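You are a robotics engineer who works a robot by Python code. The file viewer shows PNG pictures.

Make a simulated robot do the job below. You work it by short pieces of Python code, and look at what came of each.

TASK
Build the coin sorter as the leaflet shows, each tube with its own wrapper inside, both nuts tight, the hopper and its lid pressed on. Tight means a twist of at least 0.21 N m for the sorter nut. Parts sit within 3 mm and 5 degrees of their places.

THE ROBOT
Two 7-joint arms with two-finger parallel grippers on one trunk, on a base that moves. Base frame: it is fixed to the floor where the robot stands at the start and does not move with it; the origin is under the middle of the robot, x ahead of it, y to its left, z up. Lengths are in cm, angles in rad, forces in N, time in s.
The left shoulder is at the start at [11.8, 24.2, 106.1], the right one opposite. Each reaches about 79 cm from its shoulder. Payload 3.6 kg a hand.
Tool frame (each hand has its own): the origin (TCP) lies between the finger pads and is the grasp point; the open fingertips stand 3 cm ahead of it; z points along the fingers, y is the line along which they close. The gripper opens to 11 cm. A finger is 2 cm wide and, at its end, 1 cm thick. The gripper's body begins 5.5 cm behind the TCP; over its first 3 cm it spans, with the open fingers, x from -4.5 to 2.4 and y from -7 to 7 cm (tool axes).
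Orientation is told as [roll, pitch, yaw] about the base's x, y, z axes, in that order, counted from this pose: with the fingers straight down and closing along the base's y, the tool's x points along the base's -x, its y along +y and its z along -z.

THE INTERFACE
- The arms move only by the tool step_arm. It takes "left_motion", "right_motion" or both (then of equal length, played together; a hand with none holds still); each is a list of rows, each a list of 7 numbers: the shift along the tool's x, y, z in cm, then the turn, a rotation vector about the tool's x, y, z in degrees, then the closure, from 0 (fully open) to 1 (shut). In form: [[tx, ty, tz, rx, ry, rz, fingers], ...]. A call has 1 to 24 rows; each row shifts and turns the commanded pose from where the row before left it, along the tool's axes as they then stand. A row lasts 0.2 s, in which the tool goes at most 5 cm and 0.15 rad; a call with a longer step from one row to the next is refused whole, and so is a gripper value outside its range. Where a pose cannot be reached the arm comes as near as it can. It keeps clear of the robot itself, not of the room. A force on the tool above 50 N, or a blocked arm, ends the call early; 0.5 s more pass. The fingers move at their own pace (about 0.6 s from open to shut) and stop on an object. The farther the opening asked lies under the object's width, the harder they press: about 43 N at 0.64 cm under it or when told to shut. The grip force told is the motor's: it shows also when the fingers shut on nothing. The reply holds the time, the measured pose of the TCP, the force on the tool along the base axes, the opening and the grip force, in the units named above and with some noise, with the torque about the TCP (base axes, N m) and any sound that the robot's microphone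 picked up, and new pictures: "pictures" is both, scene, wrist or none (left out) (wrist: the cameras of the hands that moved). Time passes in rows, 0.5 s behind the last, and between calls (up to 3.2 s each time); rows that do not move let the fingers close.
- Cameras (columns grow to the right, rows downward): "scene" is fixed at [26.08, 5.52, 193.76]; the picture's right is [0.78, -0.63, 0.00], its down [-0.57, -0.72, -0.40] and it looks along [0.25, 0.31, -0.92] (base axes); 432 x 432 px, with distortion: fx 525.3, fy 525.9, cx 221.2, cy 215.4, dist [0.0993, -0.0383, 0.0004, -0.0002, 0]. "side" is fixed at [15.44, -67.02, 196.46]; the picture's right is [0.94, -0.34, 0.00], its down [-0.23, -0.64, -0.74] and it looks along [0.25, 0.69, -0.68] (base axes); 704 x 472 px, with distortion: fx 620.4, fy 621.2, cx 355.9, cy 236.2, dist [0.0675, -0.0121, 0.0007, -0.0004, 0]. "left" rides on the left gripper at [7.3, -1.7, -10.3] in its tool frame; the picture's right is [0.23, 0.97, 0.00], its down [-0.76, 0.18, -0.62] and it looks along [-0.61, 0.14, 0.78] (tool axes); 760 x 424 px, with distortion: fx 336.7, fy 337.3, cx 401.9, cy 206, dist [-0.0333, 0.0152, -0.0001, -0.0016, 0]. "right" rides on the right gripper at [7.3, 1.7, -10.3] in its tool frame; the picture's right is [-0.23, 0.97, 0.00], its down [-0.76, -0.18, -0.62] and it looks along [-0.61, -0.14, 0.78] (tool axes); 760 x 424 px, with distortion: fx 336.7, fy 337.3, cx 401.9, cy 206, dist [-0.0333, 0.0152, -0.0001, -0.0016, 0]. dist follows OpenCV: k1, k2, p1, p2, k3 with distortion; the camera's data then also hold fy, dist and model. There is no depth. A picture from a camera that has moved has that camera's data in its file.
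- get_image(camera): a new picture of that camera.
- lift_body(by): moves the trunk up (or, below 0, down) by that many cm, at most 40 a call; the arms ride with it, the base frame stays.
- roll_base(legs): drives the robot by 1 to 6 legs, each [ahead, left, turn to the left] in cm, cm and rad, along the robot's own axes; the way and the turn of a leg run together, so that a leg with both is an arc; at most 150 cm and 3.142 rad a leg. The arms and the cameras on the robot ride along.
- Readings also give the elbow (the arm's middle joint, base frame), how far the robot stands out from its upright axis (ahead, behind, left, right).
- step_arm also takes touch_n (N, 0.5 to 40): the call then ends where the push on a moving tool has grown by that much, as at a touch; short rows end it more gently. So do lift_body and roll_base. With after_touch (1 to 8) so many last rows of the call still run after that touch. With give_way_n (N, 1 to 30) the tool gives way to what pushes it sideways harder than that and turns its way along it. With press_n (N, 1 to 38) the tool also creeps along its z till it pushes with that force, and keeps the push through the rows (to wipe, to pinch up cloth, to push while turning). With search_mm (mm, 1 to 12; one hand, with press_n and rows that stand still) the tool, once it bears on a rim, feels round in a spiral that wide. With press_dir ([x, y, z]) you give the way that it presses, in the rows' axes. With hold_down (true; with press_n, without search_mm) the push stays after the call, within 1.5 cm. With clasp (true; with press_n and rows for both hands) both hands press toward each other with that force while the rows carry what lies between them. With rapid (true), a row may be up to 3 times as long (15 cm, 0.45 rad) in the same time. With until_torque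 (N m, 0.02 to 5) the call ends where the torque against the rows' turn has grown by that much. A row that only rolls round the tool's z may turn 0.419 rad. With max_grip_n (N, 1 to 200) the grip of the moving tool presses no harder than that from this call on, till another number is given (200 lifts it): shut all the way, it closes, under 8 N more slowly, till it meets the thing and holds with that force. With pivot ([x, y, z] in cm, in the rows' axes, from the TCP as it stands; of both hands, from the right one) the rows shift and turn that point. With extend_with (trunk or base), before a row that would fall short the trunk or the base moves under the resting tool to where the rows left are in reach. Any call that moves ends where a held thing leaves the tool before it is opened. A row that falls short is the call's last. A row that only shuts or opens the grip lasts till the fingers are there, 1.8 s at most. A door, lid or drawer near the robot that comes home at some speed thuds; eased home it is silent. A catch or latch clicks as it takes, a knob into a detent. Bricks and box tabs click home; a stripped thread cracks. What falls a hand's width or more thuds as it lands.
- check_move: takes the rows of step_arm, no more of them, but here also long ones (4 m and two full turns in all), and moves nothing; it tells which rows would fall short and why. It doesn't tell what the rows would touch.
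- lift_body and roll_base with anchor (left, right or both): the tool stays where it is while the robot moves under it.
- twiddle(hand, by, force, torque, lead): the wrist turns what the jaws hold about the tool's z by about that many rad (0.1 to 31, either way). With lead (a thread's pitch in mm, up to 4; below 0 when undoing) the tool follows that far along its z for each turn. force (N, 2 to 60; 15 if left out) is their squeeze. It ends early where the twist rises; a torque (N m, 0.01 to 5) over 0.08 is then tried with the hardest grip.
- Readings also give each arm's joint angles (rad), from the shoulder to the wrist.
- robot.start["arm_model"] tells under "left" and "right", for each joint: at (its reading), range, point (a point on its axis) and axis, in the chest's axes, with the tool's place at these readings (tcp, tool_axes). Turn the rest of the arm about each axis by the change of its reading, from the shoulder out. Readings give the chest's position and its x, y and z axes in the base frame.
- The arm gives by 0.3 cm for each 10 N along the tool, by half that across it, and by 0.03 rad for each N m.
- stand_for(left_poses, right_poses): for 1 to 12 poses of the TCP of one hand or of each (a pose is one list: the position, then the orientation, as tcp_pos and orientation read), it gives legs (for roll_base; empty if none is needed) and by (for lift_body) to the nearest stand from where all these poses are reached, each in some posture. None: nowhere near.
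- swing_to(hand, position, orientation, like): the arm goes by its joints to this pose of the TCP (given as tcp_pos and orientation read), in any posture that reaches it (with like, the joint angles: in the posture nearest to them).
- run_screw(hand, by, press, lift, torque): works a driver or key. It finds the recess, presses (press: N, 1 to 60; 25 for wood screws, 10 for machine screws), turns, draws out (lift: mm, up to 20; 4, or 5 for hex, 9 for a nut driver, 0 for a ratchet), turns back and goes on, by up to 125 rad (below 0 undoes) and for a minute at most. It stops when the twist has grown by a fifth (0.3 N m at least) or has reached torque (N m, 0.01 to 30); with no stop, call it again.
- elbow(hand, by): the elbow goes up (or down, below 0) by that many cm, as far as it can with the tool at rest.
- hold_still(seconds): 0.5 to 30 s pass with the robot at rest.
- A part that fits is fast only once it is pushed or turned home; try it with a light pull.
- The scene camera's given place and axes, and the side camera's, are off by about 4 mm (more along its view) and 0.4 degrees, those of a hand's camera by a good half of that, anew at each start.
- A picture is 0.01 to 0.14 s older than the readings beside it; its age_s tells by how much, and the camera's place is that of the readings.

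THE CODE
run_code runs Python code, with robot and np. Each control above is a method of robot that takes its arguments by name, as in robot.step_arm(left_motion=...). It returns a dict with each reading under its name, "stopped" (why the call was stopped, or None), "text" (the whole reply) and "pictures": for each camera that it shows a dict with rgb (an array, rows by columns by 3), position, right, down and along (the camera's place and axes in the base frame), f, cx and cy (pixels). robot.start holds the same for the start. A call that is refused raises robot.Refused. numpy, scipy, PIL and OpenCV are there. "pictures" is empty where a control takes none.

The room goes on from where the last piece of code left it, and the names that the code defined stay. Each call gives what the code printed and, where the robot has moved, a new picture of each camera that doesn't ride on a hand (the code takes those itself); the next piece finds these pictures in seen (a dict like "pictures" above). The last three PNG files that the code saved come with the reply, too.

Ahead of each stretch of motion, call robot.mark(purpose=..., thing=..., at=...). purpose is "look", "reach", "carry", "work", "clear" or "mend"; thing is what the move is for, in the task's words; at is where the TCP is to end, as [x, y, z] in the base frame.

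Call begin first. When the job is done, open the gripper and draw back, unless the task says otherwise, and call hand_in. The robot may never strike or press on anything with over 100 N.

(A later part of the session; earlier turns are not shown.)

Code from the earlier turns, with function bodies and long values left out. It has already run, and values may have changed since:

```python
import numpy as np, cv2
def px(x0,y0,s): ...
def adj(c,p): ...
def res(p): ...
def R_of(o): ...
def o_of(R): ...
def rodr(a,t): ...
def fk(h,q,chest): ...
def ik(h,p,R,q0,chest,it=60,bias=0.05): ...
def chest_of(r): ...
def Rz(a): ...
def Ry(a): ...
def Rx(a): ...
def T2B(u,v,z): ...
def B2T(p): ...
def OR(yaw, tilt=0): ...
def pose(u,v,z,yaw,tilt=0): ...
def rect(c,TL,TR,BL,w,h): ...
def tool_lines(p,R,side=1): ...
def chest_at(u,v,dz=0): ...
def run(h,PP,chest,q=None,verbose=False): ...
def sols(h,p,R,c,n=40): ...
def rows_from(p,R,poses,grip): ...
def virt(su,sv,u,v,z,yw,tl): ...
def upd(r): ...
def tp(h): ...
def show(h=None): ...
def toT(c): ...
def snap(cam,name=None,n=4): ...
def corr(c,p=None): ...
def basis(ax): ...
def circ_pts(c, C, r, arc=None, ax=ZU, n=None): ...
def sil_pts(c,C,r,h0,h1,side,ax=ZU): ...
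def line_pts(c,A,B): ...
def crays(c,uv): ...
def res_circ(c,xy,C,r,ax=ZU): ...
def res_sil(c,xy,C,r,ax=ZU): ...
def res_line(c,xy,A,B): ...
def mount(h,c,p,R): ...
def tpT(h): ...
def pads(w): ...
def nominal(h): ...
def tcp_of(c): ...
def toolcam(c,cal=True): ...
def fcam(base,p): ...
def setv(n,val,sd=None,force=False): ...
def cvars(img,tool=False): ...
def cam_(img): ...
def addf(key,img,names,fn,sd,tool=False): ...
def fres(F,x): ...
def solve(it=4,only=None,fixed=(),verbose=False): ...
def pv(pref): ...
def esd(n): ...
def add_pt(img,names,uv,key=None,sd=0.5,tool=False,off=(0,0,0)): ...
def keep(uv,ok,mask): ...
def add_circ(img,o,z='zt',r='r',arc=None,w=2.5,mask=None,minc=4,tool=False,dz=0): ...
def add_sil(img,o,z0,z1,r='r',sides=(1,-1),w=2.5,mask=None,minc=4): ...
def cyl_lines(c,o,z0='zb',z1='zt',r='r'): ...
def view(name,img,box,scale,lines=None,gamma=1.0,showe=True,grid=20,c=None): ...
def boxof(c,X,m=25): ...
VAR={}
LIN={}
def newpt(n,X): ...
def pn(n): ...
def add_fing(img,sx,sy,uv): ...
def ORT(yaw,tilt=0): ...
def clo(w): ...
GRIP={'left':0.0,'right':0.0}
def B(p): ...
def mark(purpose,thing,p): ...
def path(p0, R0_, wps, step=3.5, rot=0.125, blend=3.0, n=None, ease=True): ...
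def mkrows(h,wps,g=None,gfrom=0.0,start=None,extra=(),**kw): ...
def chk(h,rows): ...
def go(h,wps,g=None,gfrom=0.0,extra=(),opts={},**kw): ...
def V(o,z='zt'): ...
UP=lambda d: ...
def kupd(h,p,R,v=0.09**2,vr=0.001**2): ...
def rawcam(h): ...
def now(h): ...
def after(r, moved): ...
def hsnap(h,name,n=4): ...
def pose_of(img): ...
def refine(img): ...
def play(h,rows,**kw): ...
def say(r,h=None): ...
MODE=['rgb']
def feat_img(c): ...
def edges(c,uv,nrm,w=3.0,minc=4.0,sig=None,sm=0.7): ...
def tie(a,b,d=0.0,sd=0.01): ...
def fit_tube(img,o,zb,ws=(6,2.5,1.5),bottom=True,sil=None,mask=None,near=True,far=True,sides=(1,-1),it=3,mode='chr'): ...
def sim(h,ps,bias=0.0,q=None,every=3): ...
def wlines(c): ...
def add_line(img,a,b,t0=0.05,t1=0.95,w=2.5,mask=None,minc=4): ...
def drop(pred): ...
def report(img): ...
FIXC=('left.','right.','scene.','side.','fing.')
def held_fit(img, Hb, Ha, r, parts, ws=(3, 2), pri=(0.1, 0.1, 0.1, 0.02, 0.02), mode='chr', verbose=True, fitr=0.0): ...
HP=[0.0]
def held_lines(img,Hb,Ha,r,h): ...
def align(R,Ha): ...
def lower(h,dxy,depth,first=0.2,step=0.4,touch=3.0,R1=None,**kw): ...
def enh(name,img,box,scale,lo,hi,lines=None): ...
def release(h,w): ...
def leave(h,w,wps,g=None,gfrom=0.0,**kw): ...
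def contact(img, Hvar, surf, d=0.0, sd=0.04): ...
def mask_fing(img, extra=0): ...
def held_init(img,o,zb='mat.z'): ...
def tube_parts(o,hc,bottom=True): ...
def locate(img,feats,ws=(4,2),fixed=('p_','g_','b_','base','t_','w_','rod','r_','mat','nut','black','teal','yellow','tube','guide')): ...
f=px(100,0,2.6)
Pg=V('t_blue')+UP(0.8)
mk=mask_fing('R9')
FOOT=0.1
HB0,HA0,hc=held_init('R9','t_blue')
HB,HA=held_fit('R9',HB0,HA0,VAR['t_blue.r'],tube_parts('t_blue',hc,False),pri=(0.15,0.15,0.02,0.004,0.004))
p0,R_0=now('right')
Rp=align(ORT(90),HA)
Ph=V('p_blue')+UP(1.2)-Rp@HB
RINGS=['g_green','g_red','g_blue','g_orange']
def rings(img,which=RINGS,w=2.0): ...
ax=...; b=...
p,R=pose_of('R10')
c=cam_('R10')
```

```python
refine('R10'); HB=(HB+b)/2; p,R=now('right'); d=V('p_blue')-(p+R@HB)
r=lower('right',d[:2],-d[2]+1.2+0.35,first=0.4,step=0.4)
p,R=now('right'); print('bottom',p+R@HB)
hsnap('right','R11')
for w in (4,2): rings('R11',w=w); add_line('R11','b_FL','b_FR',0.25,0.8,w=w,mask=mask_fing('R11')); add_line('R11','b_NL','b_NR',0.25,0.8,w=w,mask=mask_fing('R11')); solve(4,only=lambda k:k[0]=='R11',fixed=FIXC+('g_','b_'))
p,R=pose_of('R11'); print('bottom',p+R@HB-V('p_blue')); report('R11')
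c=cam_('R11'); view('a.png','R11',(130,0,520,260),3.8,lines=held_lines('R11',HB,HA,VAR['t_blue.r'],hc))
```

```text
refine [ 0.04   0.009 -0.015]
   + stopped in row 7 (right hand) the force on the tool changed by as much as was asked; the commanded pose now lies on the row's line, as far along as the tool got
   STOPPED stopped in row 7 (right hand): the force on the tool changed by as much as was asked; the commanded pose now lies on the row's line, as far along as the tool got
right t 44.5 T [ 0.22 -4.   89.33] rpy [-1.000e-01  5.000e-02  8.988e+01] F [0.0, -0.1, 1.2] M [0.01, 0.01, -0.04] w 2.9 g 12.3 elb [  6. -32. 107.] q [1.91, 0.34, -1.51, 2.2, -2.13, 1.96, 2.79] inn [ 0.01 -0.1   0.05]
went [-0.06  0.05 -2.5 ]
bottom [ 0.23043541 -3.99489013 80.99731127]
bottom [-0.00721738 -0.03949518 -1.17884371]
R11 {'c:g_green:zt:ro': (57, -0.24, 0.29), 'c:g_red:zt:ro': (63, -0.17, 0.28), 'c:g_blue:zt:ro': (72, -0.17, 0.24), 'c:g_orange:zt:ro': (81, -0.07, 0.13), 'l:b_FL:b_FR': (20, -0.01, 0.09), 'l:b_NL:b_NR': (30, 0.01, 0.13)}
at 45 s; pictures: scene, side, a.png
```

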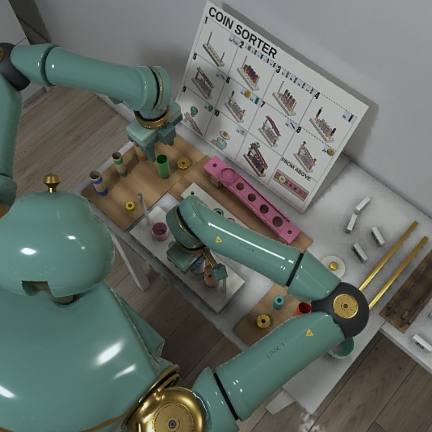

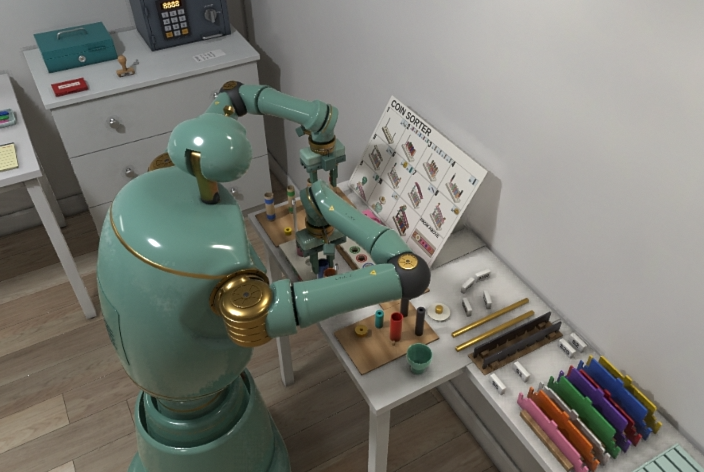

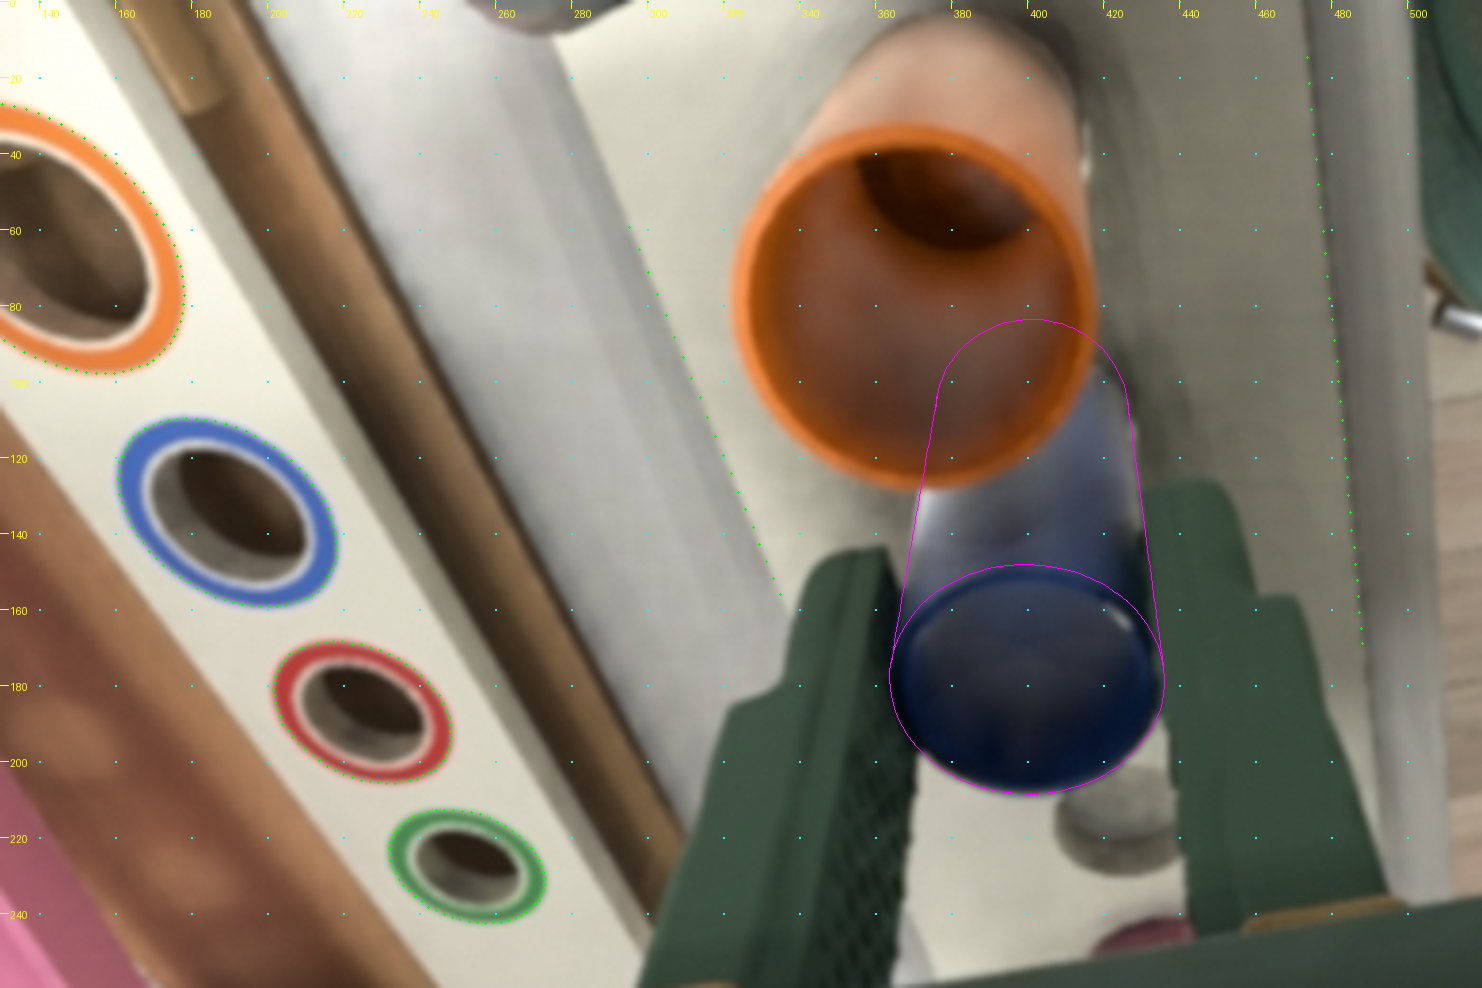

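```python
contact('R9','H.blue','mat.z'); contact('R11','H.blue','base.floor',-0.02)
def placed(o,T):
    setv(T+'.u',VAR['p_'+o+'.u']); setv(T+'.v',VAR['p_'+o+'.v']); setv(T+'.zt',88.6); tie(T+'.zt','Tube.z',0,0.01)
    tie(T+'.u','p_'+o+'.u',0,0.06); tie(T+'.v','p_'+o+'.v',0,0.06)
def top_rim(img,T,o,w=2.0,arc_o=(100,260),arc_i=(-75,75),mask=None):
    mk=mask or mask_fing(img)
    MODE[0]='chr'
    if arc_o is not None: add_circ(img,T,r=o+'.r',arc=arc_o,w=w,mask=mk)
    MODE[0]='rgb'
    if arc_i is not None: add_circ(img,T,r=o+'.ri',arc=arc_i,w=w,mask=mk)
placed('orange','T_orange')
LIN['tubeh']=({'Tube.z':1,'base.floor':-1,'tube.z':-1,'mat.z':1},0,0.02)
for w in (3,1.5):
    top_rim('R10','T_orange','t_orange',w,arc_o=(40,320),arc_i=(-60,60)); top_rim('R11','T_orange','t_orange',w,arc_o=(40,320),arc_i=(-60,60)); solve(3)
report('R11'); [pv(k) for k in ['mat','base','tube','Tube','T_orange','H','t_red']]
refine('R11'); p,R=now('right')
mark('clear','blue tube',p+[0.5,-0.5,5])
r=leave('right',4.2,[(p+UP(5),R)],step=3)
Pg=V('t_red')+UP(0.8); p,R=now('right')
mark('reach','red tube',Pg)
r=go('right',[(np.array([6.5,-10,96.]),ORT(90)),(Pg+UP(6),ORT(90)),(Pg,ORT(90))],extra=[GRIP['right'],1.0],blend=4)
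hsnap('right','R12')
c=cam_('R12'); view('a.png','R12',(200,20,520,250),4.5,lines=cyl_lines(c,'t_red','tube.foot')+cyl_lines(c,'black2','tube.foot'))
```

```text
R11 {'c:g_green:zt:ro': (57, -0.15, 0.21), 'c:g_red:zt:ro': (63, -0.08, 0.2), 'c:g_blue:zt:ro': (72, -0.09, 0.15), 'c:g_orange:zt:ro': (81, -0.02, 0.11), 'l:b_FL:b_FR': (20, 0.01, 0.09), 'l:b_NL:b_NR': (30, 0.06, 0.15), 'c:T_orange:zt:t_orange.r': (71, -0.08, 0.24), 'c:T_orange:zt:t_orange.ri': (31, 0.05, 0.55)}
mat z=80.514(0.066)
base z=82.262(0.059) floor=81.148(0.061)
tube z=87.994(0.059) foot=80.614(0.061)
Tube z=88.621(0.063)
T_orange u=0.260(0.024) v=-8.096(0.025) zt=88.620(0.063)
H pink=5.189(0.061) orange=8.268(0.070) blue=8.295(0.070)
t_red u=7.382(0.034) v=-26.978(0.034) zt=87.988(0.061) r=1.373(0.005) ri=1.223(0.007)
refine [-0.023 -0.009  0.084]
4 rows -> [ 0.19 -4.01 94.41]
right t 46.3 T [ 0.18 -3.97 94.4 ] rpy [-1.000e-01  5.000e-02  8.986e+01] F [-0.5, -0.2, -0.4] M [-0.01, -0.02, -0.05] w 4.23 g 0.1 elb [  5. -32. 111.] q [2.01, 0.33, -1.42, 2.17, -2.02, 2.03, 2.74] inn [-0.04  0.09 -0.02]
13 rows -> [  7.38 -26.98  88.79]
   + left_mean force [0.1, 0.04, -0.01]
   + right_mean force [0.16, -0.13, 0.04]
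right t 50.1 T [  7.39 -26.87  88.93] rpy [7.000e-02 1.600e-01 9.038e+01] F [-0.5, -0.6, 1.2] M [-0.05, 0.0, 0.01] w 2.7 g 11.2 elb [ -8. -51. 108.] q [1.96, 1.09, -1.63, 2.19, -2.13, 1.92, 2.04] inn [0.01 0.13 0.18]
at 50 s; pictures: scene, side, a.png
```

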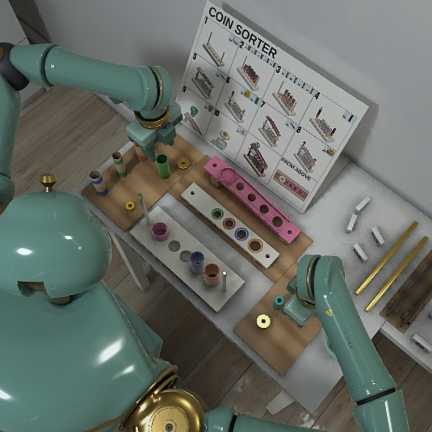

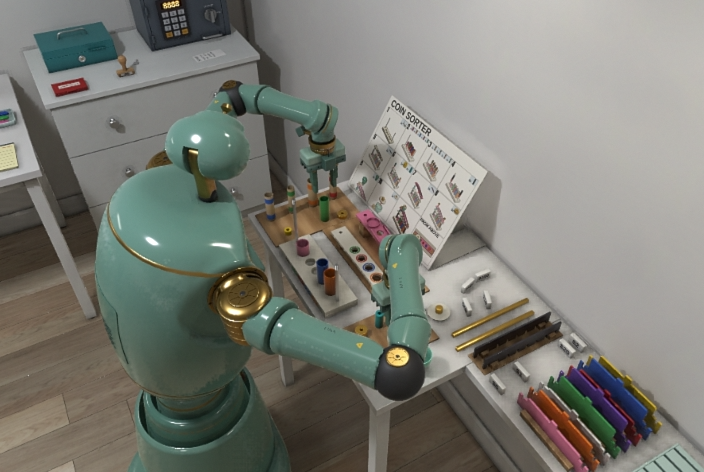

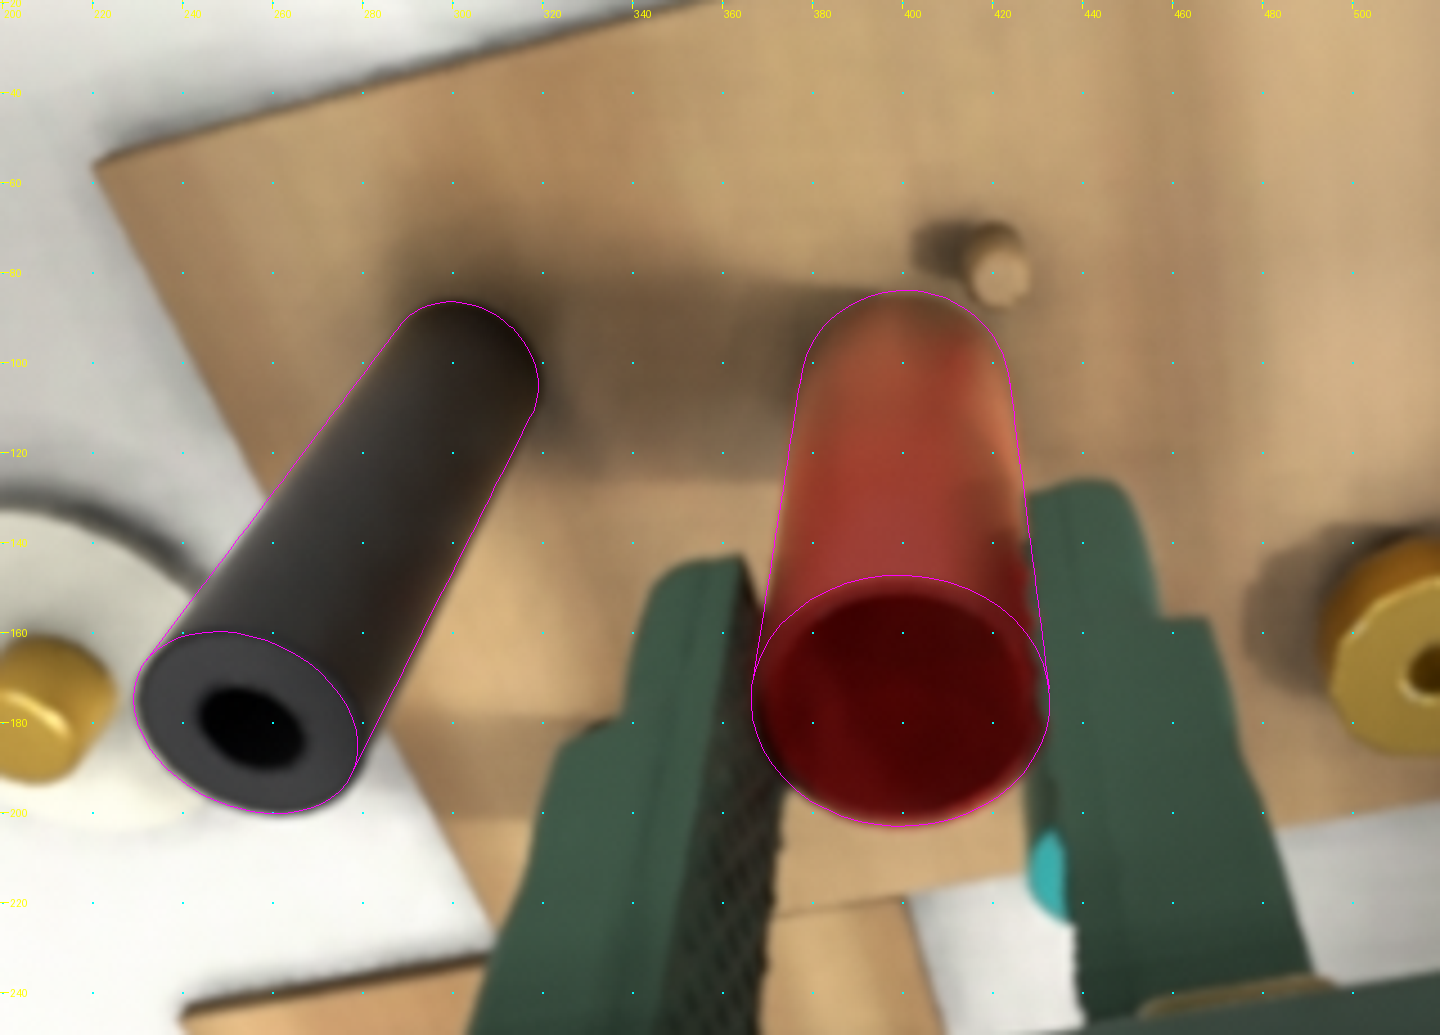

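```python
mk=mask_fing('R12')
for w in (3,1.5):
    add_sil('R12','black2',81,88,w=w); add_circ('R12','black2',z='mat.z',arc=(-65,65),w=w); add_circ('R12','black2',r='ri',w=w); add_circ('R12','nut2',r='ri',w=w) if False else None
    solve(2,only=lambda k:k[0]=='R12',fixed=FIXC+('black','mat'))
add_pt('R12',pn('matR_FR'),px(200,20,4.5)(93,166),sd=0.8); add_pt('R12',pn('nut2'),px(200,20,4.5)(1436,670),sd=1.0)
solve(2); report('R12')
HB0,HA0,hc=held_init('R12','t_red'); HP[0]=hc-1
HB,HA=held_fit('R12',HB0,HA0,VAR['t_red.r'],tube_parts('t_red',hc,False),pri=(0.15,0.15,0.02,0.004,0.004)); print(HB,HA,hc)
refine('R12')
p0,R_0=now('right'); Rp=align(ORT(90),HA); Ph=V('p_red')+UP(1.2)-Rp@HB
mark('carry','red tube',Ph-UP(2.4))
r=go('right',[(p0+UP(9),R_0),(np.array([7,-10,98.5]),ORT(90)),(Ph+[0.3,0,6.5],Rp),(Ph,Rp)],blend=4)
hsnap('right','R13')
def rim_and_rings(img,extra=None,lr=(0.25,0.8)):
    for w in (4,2):
        rings(img,w=w); mk=mask_fing(img); add_line(img,'b_FL','b_FR',*lr,w=w,mask=mk); add_line(img,'b_NL','b_NR',*lr,w=w,mask=mk)
        solve(4,only=lambda k:k[0]==img,fixed=FIXC+('g_','b_'))
rim_and_rings('R13',lr=(0.15,0.6)); placed('blue','T_blue')
for w in (3,1.5):
    top_rim('R13','T_blue','t_blue',w,arc_o=(40,320),arc_i=(-60,60)); solve(2)
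report('R13'); pv('T_blue')
b,ax=held_fit('R13',HB,HA,VAR['t_red.r'],[('sil',1.5,4.5,(1,-1)),('circ',hc,(150,230)),('circ',hc,(-60,60),VAR['t_red.ri'],'rgb')],pri=(0.15,0.15,0.02,0.004,0.004),fitr=0.02)
p,R=pose_of('R13'); print(b,'bottom - pocket',(p+R@b-V('p_red')).round(3),(p+R@HB-V('p_red')).round(3),'axis',(R@ax).round(4))
c=cam_('R13'); view('a.png','R13',(160,0,520,260),4.2,lines=held_lines('R13',b+ax*FOOT,ax,VAR['t_red.r'],hc-FOOT)+wlines(c)[:5],gamma=0.8)
```

```text
R12 {'s:black2:r:1': (39, 0.1, 0.31), 's:black2:r:-1': (37, 0.06, 0.1), 'c:black2:mat.z:r': (16, 0.03, 0.14), 'c:black2:zt:ri': (31, 0.06, 0.34), 'pt:matR_FR.u': (2, -0.19, 0.24), 'pt:nut2.u': (2, 0.16, 0.72)}
held: d [ 0.039 -0.031  0.026] tilt deg [0.38 0.01] r 1.373 res [('sil', 0.09, 0.19), ('sil', -0.01, 0.15), ('circ', -0.16, 0.46), ('circ', -0.17, 0.53)]
[ 9.93559853e-02 -1.83365176e-03  8.42352107e+00] [-0.00420885  0.00156344 -0.99998992] 7.466892141807065
refine [ 0.029 -0.021 -0.01 ]
15 rows -> [ 0.22 -0.11 91.89]
right t 53.4 T [ 3.200e-01 -9.000e-02  9.183e+01] rpy [-0.   -0.15 89.79] F [0.3, 0.0, 0.5] M [0.02, -0.01, 0.0] w 2.69 g 12.4 elb [  6. -29. 110.] q [1.94, 0.21, -1.49, 2.07, -2.1, 1.98, 2.79] inn [ 0.11  0.02 -0.07]
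R13 {'c:g_green:zt:ro': (57, -0.08, 0.21), 'c:g_red:zt:ro': (62, -0.09, 0.15), 'c:g_blue:zt:ro': (68, -0.04, 0.12), 'c:g_orange:zt:ro': (14, -0.04, 0.13), 'l:b_FL:b_FR': (20, -0.01, 0.09), 'l:b_NL:b_NR': (38, 0.0, 0.13), 'c:T_blue:zt:t_blue.r': (71, -0.15, 0.31), 'c:T_blue:zt:t_blue.ri': (31, -0.1, 0.47)}
T_blue u=0.198(0.023) v=-3.965(0.026) zt=88.595(0.062)
held: d [ 0.049 -0.011  0.007] tilt deg [0.35 0.22] r 1.371 res [('sil', 0.11, 0.16), ('sil', 0.07, 0.24), ('circ', -0.04, 0.69), ('circ', -0.15, 0.92)]
[ 0.14844189 -0.01239444  8.43031715] bottom - pocket [ 0.103 -0.062  1.221] [ 0.093 -0.013  1.228] axis [-0.0055  0.008   1.    ]
at 53 s; pictures: scene, side, a.png
```

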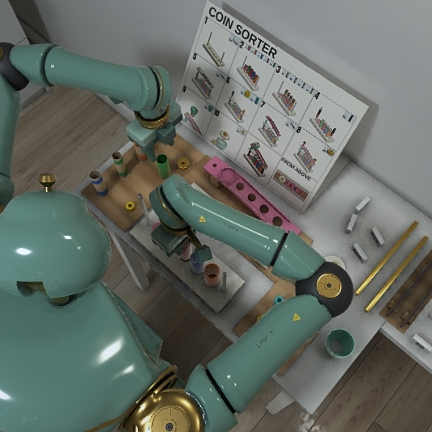

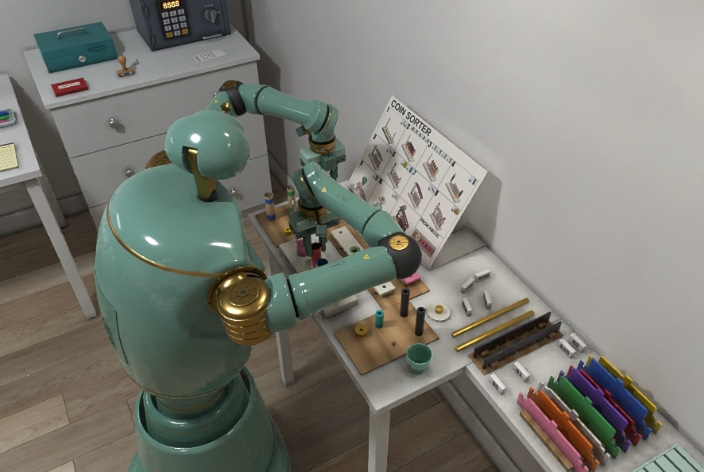

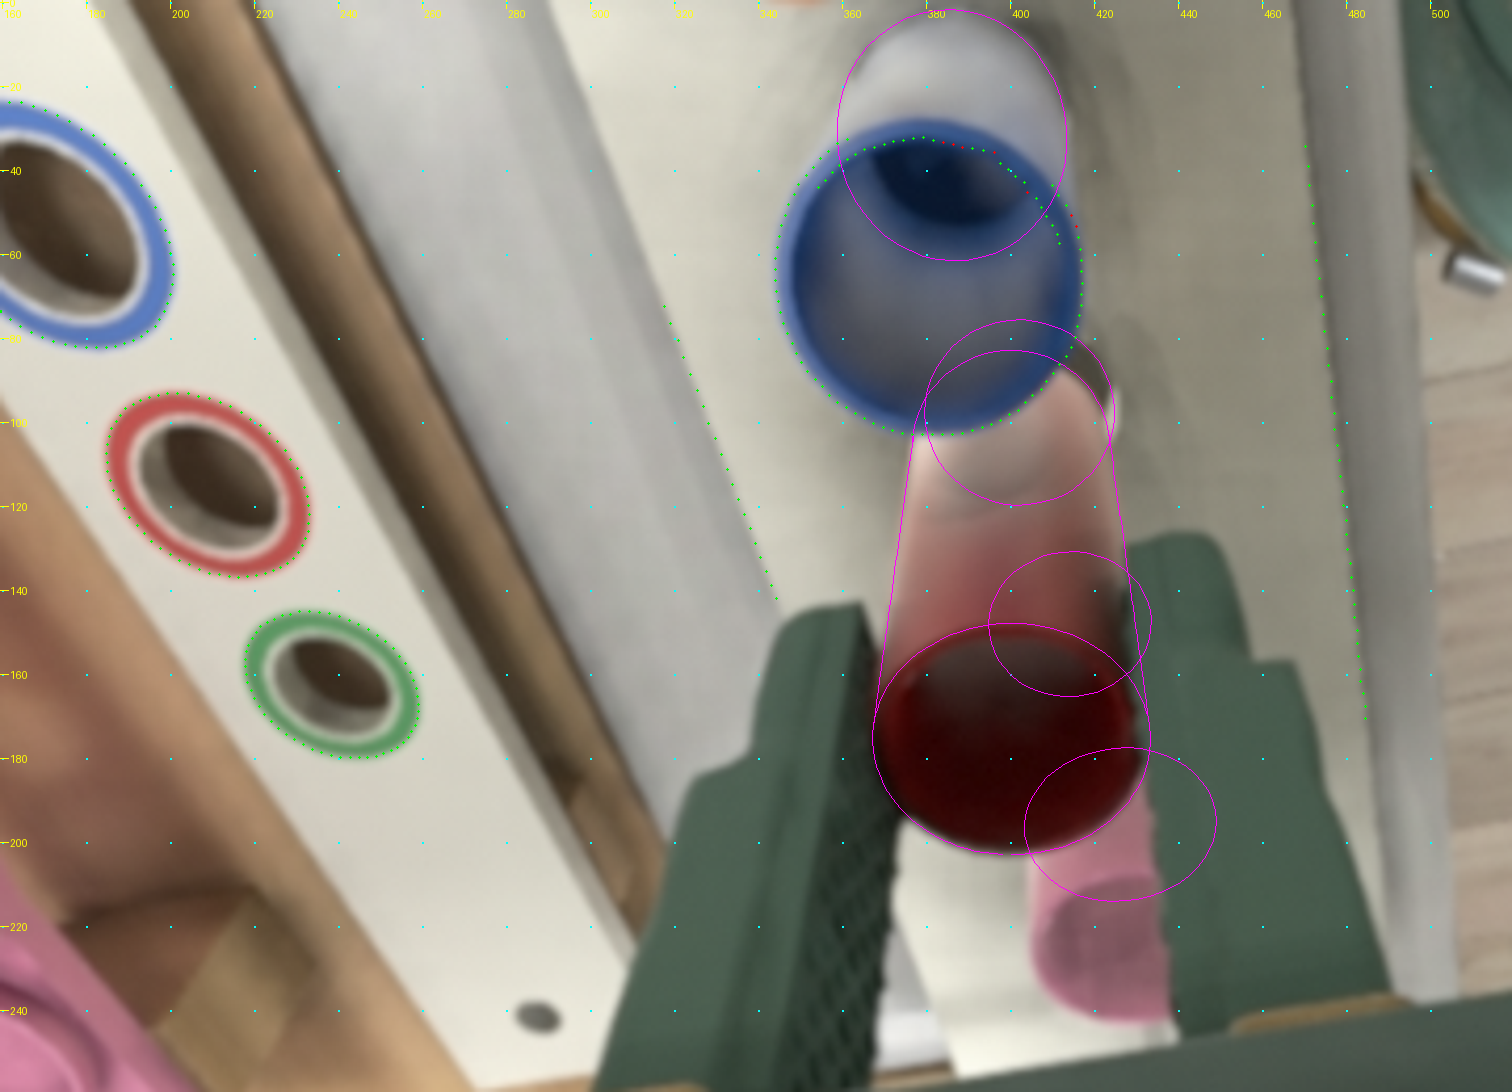

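```python
refine('R13'); p,R=now('right'); d=V('p_red')-(p+R@HB)
r=lower('right',d[:2],-d[2]+1.2+0.35,first=0.4,step=0.4)
hsnap('right','R14'); rim_and_rings('R14',lr=(0.15,0.6))
p,R=pose_of('R14'); print('bottom',p+R@HB-V('p_red')); report('R14')
c=cam_('R14'); view('a.png','R14',(130,0,520,260),3.8,lines=held_lines('R14',HB,HA,VAR['t_red.r'],hc))
```

```text
refine [-0.013 -0.017  0.08 ]
   + stopped in row 7 (right hand) the force on the tool changed by as much as was asked; the commanded pose now lies on the row's line, as far along as the tool got
   STOPPED stopped in row 7 (right hand): the force on the tool changed by as much as was asked; the commanded pose now lies on the row's line, as far along as the tool got
right t 55.4 T [ 0.27 -0.11 89.6 ] rpy [-1.000e-02 -1.300e-01  8.973e+01] F [-1.8, -0.5, 2.1] M [-0.04, 0.09, -0.03] w 2.69 g 12.7 elb [  6. -28. 108.] q [1.89, 0.21, -1.53, 2.08, -2.14, 1.94, 2.81] inn [ 0.11  0.02 -0.07]
went [-0.03 -0.01 -2.32]
bottom [ 0.01369913  0.00750826 -1.1278039 ]
R14 {'c:g_green:zt:ro': (61, -0.13, 0.22), 'c:g_red:zt:ro': (66, -0.06, 0.14), 'c:g_blue:zt:ro': (73, 0.0, 0.14), 'c:g_orange:zt:ro': (21, -0.03, 0.11), 'l:b_FL:b_FR': (19, 0.08, 0.1), 'l:b_NL:b_NR': (37, -0.02, 0.16)}
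at 55 s; pictures: scene, side, a.png
```

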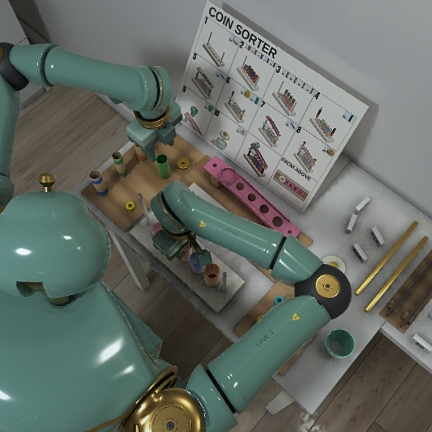

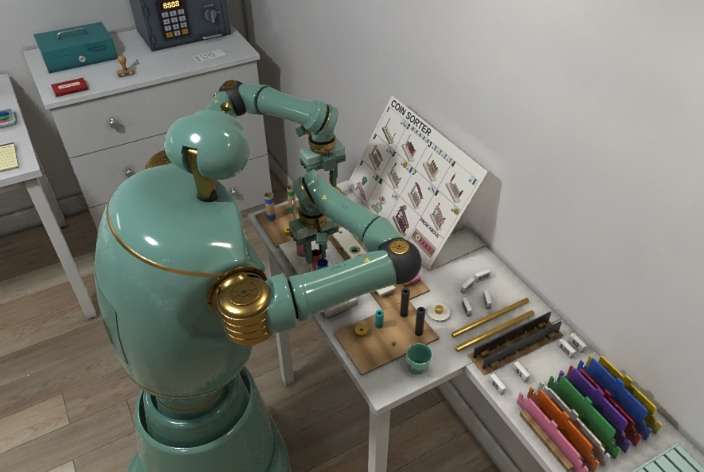

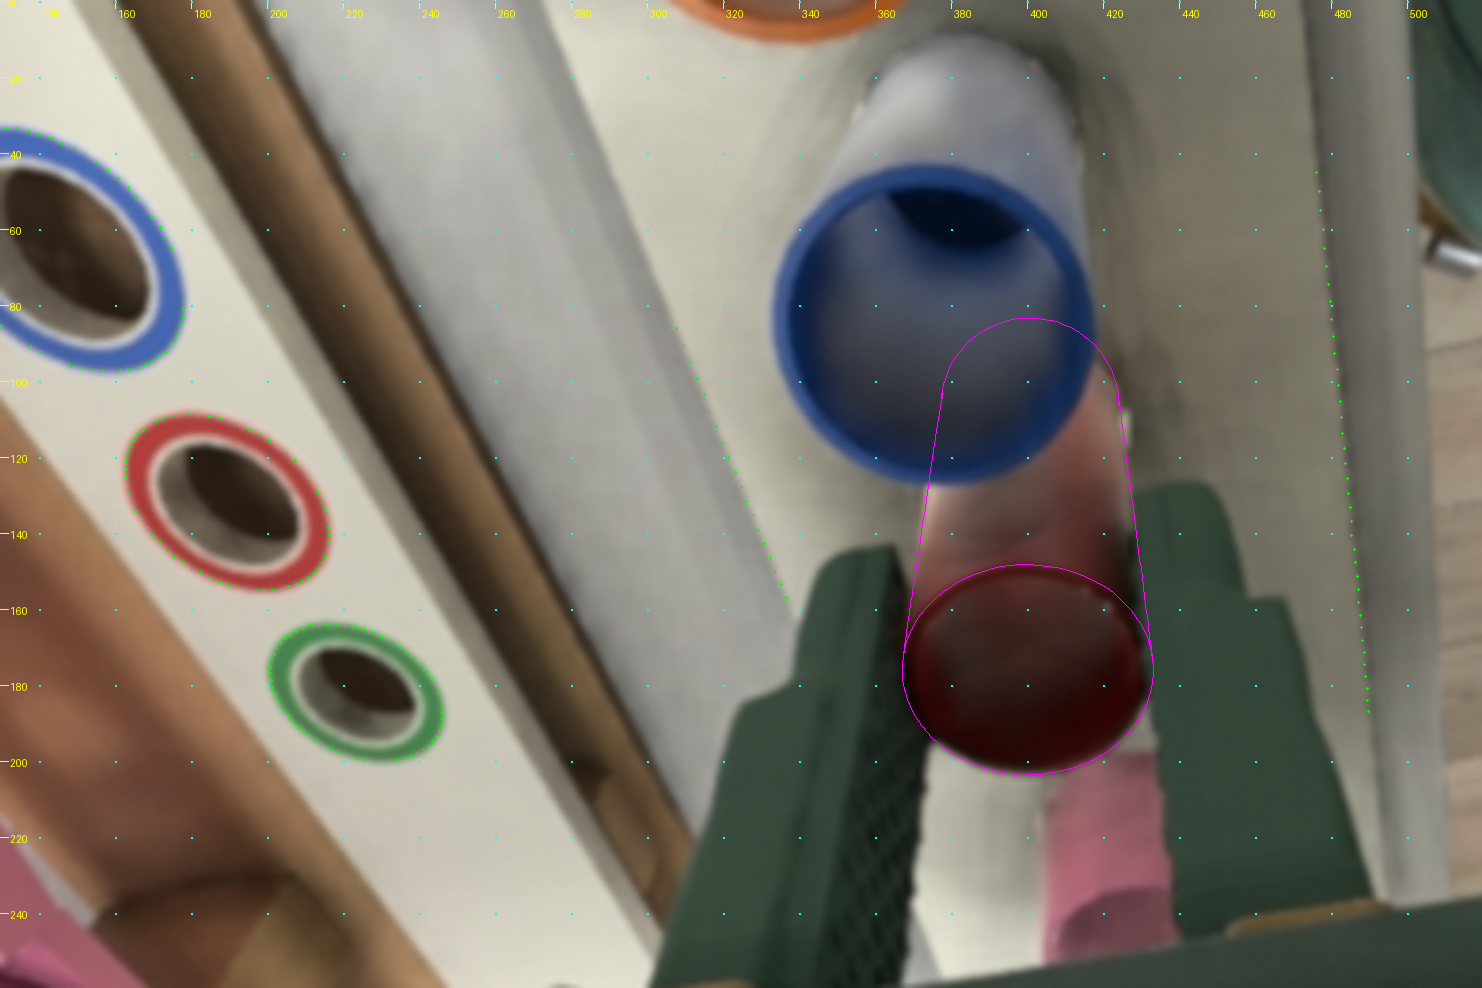

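```python
contact('R12','H.red','mat.z'); contact('R14','H.red','base.floor',-0.02); solve(2)
refine('R14'); p,R=now('right'); Hv=V('black1')+UP(1.7+6)
mark('clear','red tube',Hv)
r=leave('right',4.0,[(p+UP(5.5),R),(np.array([8,-10,97.]),ORT(90)),(Hv,ORT(90))],blend=4)
hsnap('right','R15')
Pg=V('t_green')+UP(1.1)
mark('reach','green tube',Pg)
r=go('left',[(Pg,ORT(-90))],extra=[GRIP['left'],1.0],step=2.5)
hsnap('left','L7')
c=cam_('L7'); view('a.png','L7',(160,20,560,250),3.8,lines=cyl_lines(c,'t_green','tube.foot'))
c=cam_('R15'); view('b.png','R15',(100,0,700,300),2.6,lines=cyl_lines(c,'black1','mat.z')+cyl_lines(c,'black2','mat.z'))
```

```text
refine [-0.041  0.027 -0.042]
11 rows -> [ 12.89 -22.04  96.42]
right t 58.4 T [ 12.81 -22.07  96.41] rpy [ 0.25 -0.31 89.85] F [0.0, -0.2, 0.0] M [0.0, -0.02, -0.03] w 3.95 g 0.0 elb [ -3. -46. 113.] q [2.12, 0.84, -1.61, 1.92, -2.03, 2.04, 1.97] inn [-0.1  -0.03 -0.02]
6 rows -> [12.1  18.47 89.11]
   + left_mean force [0.01, -0.06, 0.22]
   + right_mean force [0.07, -0.03, 0.14]
left t 61.4 T [12.1  18.45 89.12] rpy [-3.000e-02  1.400e-01 -8.976e+01] F [-0.1, -0.1, 0.1] M [0.02, -0.01, 0.01] w 2.57 g 11.9 elb [ -1.  44. 107.] q [1.86, 0.8, -1.52, 2.0, 2.26, -1.99, 0.29] inn [-0.01 -0.05  0.01]
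at 61 s; pictures: scene, side, a.png, b.png
```

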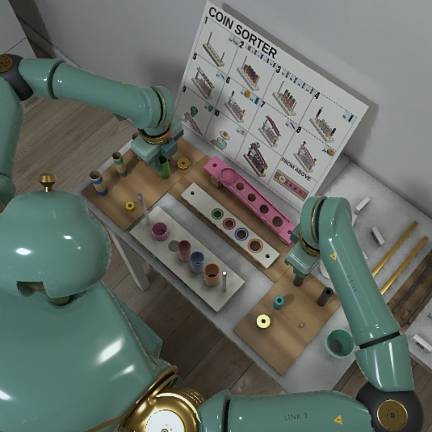

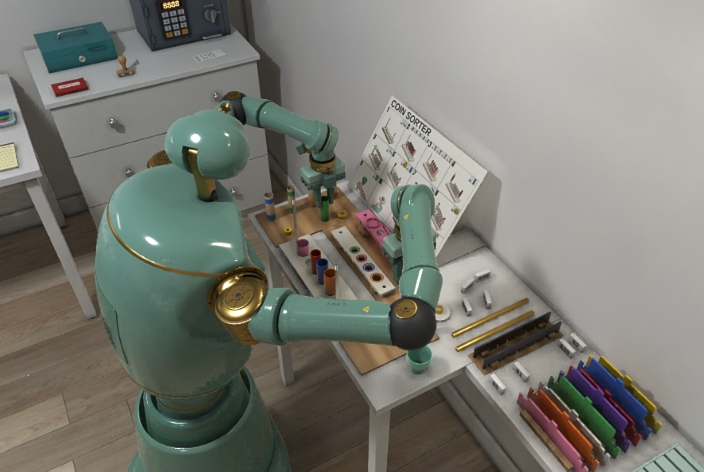

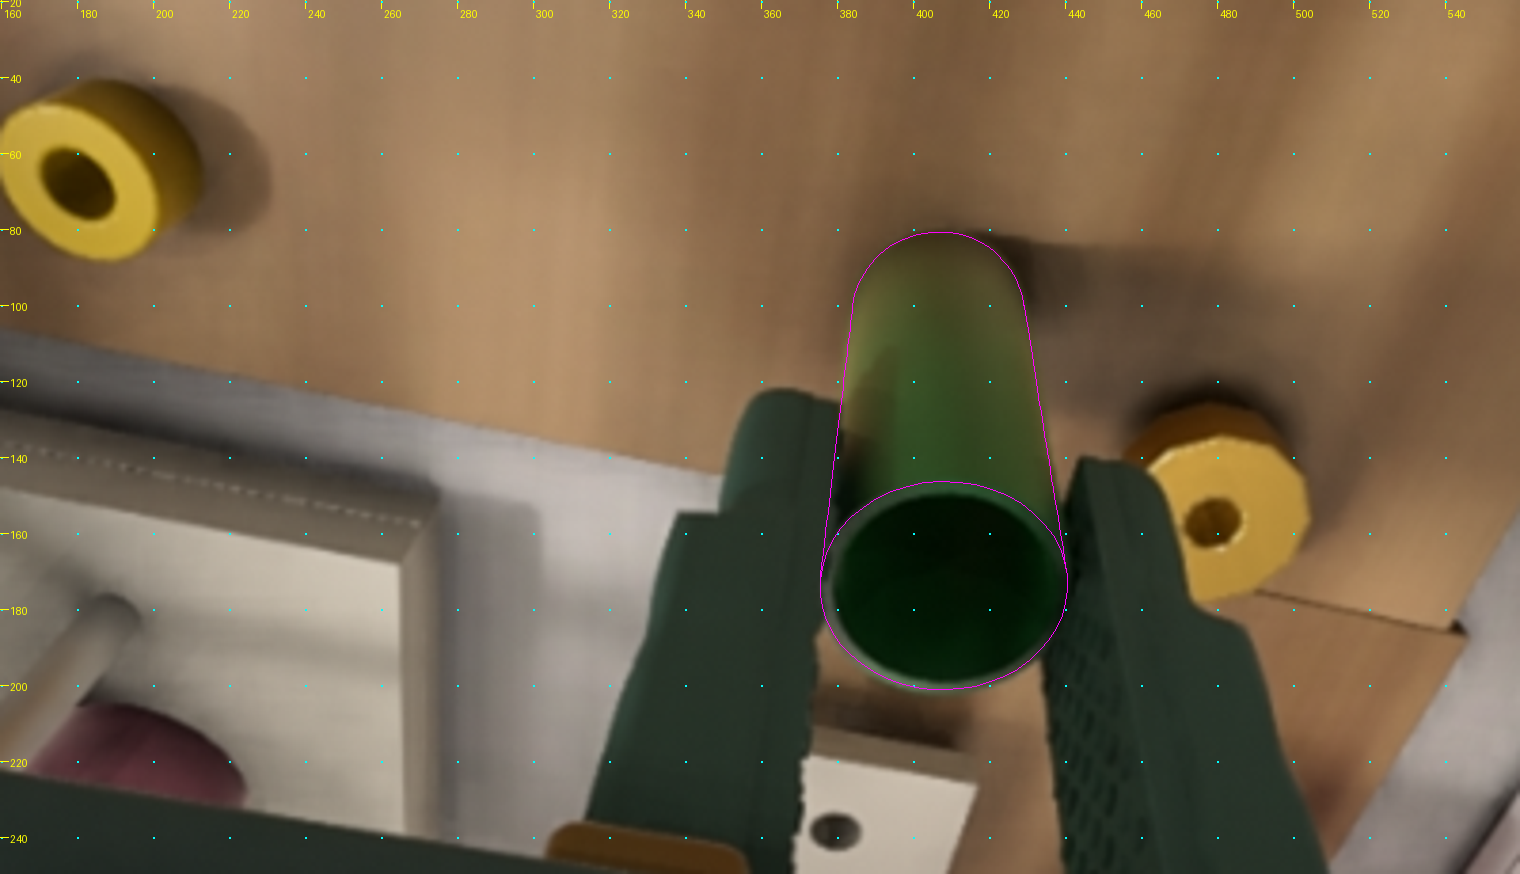

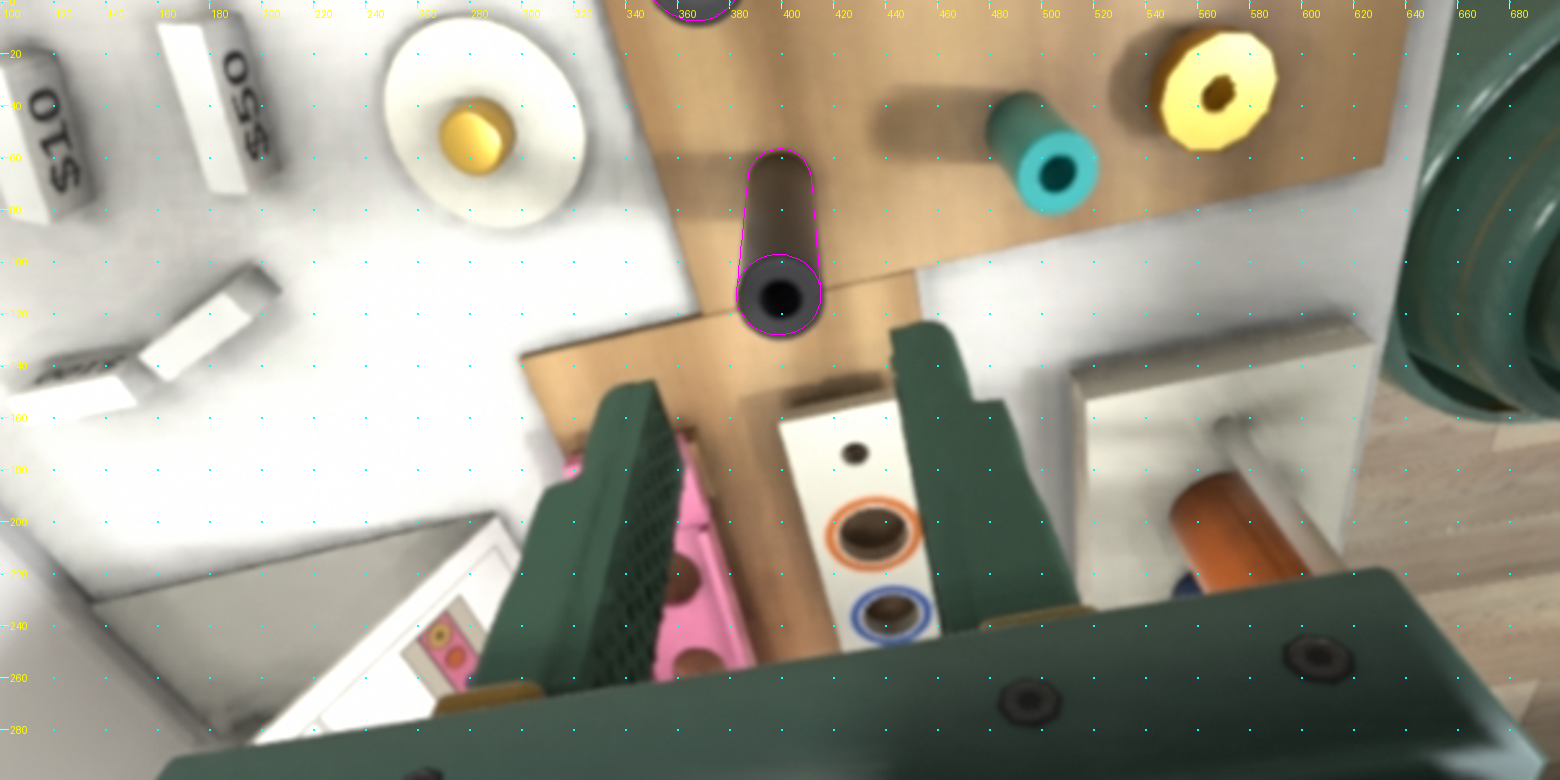

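```python
f=px(160,20,3.8)
add_pt('L7',pn('b_FL'),f(399,565),sd=0.7); add_pt('L7',pn('nut1'),f(1214,523),sd=0.8)
for w in (3,1.5): add_circ('L7','g_L',w=w); add_circ('L7','yellow',r='ri',w=w); solve(2,only=lambda k:k[0]=='L7',fixed=FIXC+('g_','b_','yellow','nut'))
f=px(100,0,2.6)
add_pt('R15',pn('nut2'),f(1218,93),sd=0.8); add_pt('R15',pn('b_FR'),f(1086,400),sd=0.8); add_pt('R15',pn('matM_FR'),f(519,358),sd=0.8)
setv('teal.r',1.0); setv('teal.ri',0.43); add_pt('R15',pn('teal'),f(1057,174),sd=0.8)
solve(2)
for w in (3,1.5):
    add_circ('R15','g_R',w=w); rings('R15',RINGS[2:],w); add_circ('R15','black1',r='ri',w=w); add_sil('R15','black1',81.5,88,w=w); add_circ('R15','teal',r='ri',w=w); MODE[0]='chr'; add_circ('R15','teal',arc=(80,280),w=w); MODE[0]='rgb'; solve(2)
report('L7'); report('R15'); [pv(k) for k in ['black1','black2','teal','nut2','yellow','nut1']]
refine('R15')
HB0,HA0,hc=held_init('L7','t_green'); HP[0]=hc-1
HB,HA=held_fit('L7',HB0,HA0,VAR['t_green.r'],tube_parts('t_green',hc,False),pri=(0.15,0.15,0.02,0.002,0.003)); print(HB,HA,hc)
refine('L7')
p0,R_0=now('left'); Rp=align(ORT(-90),HA); Ph=V('p_green')+UP(1.2)-Rp@HB
mark('carry','green tube',Ph-UP(2.4))
r=go('left',[(p0+UP(7),R_0),(np.array([8,7,98.5]),ORT(-90)),(Ph+[0.3,0,6.5],Rp),(Ph,Rp)],blend=4)
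hsnap('left','L8')
rim_and_rings('L8',lr=(0.3,0.8)); placed('red','T_red')
for w in (3,1.5):
    top_rim('L8','T_red','t_red',w,arc_o=(130,230),arc_i=None) if False else None
    add_circ('L8','p_green',w=w,arc=(-50,50)); solve(2)
report('L8')
b,ax=held_fit('L8',HB,HA,VAR['t_green.r'],[('sil',1.5,4.5,(1,-1)),('circ',FOOT,(-60,60)),('circ',hc,(150,230)),('circ',hc,(-60,60),VAR['t_green.ri'],'rgb')],pri=(0.15,0.15,0.02,0.004,0.004),fitr=0.02)
p,R=pose_of('L8'); print(b,'bottom - pocket',(p+R@b-V('p_green')).round(3),(p+R@HB-V('p_green')).round(3),'axis',(R@ax).round(4))
c=cam_('L8'); view('a.png','L8',(300,0,660,260),4.2,lines=held_lines('L8',b+ax*FOOT,ax,VAR['t_green.r'],hc-FOOT),gamma=0.8)
```

```text
L7 {'pt:b_FL.u': (2, 0.11, 0.11), 'pt:nut1.u': (2, -0.24, 0.27), 'c:g_L:zt:r': (20, 0.05, 0.09), 'c:yellow:zt:ri': (22, 0.02, 0.08)}
R15 {'pt:nut2.u': (2, -0.04, 0.11), 'pt:b_FR.u': (2, 0.16, 0.16), 'pt:matM_FR.u': (2, 0.17, 0.23), 'pt:teal.u': (2, 0.21, 0.23), 'c:g_R:zt:r': (16, -0.26, 0.28), 'c:g_blue:zt:ro': (18, 0.08, 0.13), 'c:g_orange:zt:ro': (45, 0.15, 0.24), 'c:black1:zt:ri': (23, 0.19, 0.21), 's:black1:r:1': (17, 0.14, 0.21), 's:black1:r:-1': (17, 0.13, 0.19), 'c:teal:zt:ri': (19, 0.0, 0.07), 'c:teal:zt:r': (23, 0.01, 0.15)}
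black1 u=12.886(0.026) v=-22.019(0.029) zt=88.728(0.061) r=0.947(0.005) ri=0.436(0.005)
black2 u=12.876(0.029) v=-28.497(0.029) zt=88.728(0.060) r=0.959(0.004) ri=0.436(0.004)
teal u=5.895(0.031) v=-21.988(0.035) zt=84.846(0.090) r=0.984(0.009) ri=0.438(0.007)
nut2 u=0.963(0.027) v=-22.137(0.039) zt=81.924(0.080) r=1.470(0.011) ri=0.350(9.000)
yellow u=0.457(0.036) v=18.127(0.033) zt=81.846(0.077) r=1.005(0.009) ri=0.459(0.004)
nut1 u=16.859(0.040) v=16.848(0.038) zt=81.945(0.077)
refine [-0.008 -0.065 -0.042]
held: d [ 0.063 -0.011 -0.072] tilt deg [0.14 0.04] r 1.289 res [('sil', 0.63, 0.29), ('sil', 0.55, 0.15), ('circ', 0.29, 0.19), ('circ', 0.13, 0.3)]
[0.03570051 0.00885811 8.5000674 ] [ 1.80357294e-04 -1.18387448e-05 -9.99999984e-01] 7.467163959158711
refine [-0.011  0.02   0.001]
12 rows -> [ 0.22  3.38 91.96]
left t 64.2 T [ 0.14  3.4  91.94] rpy [ 2.00e-02  1.60e-01 -9.03e+01] F [-0.2, 0.4, -0.1] M [0.01, -0.03, 0.0] w 2.57 g 11.4 elb [  4.  32. 112.] q [2.05, 0.36, -1.6, 2.19, 2.32, -1.81, 0.82] inn [-0.1   0.03 -0.02]
L8 {'c:g_green:zt:ro': (58, -0.01, 0.1), 'c:g_red:zt:ro': (57, 0.05, 0.12), 'c:g_blue:zt:ro': (37, 0.11, 0.18), 'l:b_FL:b_FR': (19, -0.03, 0.09), 'l:b_NL:b_NR': (26, -0.05, 0.15), 'c:p_green:zt:r': (15, 0.36, 0.52)}
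held: d [ 0.017 -0.004 -0.01 ] tilt deg [0.02 0.  ] r 1.305 res [('sil', 0.04, 0.39), ('sil', -0.05, 0.18), ('circ', 0.04, 0.12), ('circ', 0.32, 0.48), ('circ', 0.13, 0.38)]
[5.26971011e-02 5.29843461e-03 8.49002264e+00] bottom - pocket [-0.089  0.075  1.16 ] [-0.085  0.058  1.15 ] axis [ 2.0e-04 -3.3e-03  1.0e+00]
at 64 s; pictures: scene, side, a.png
```

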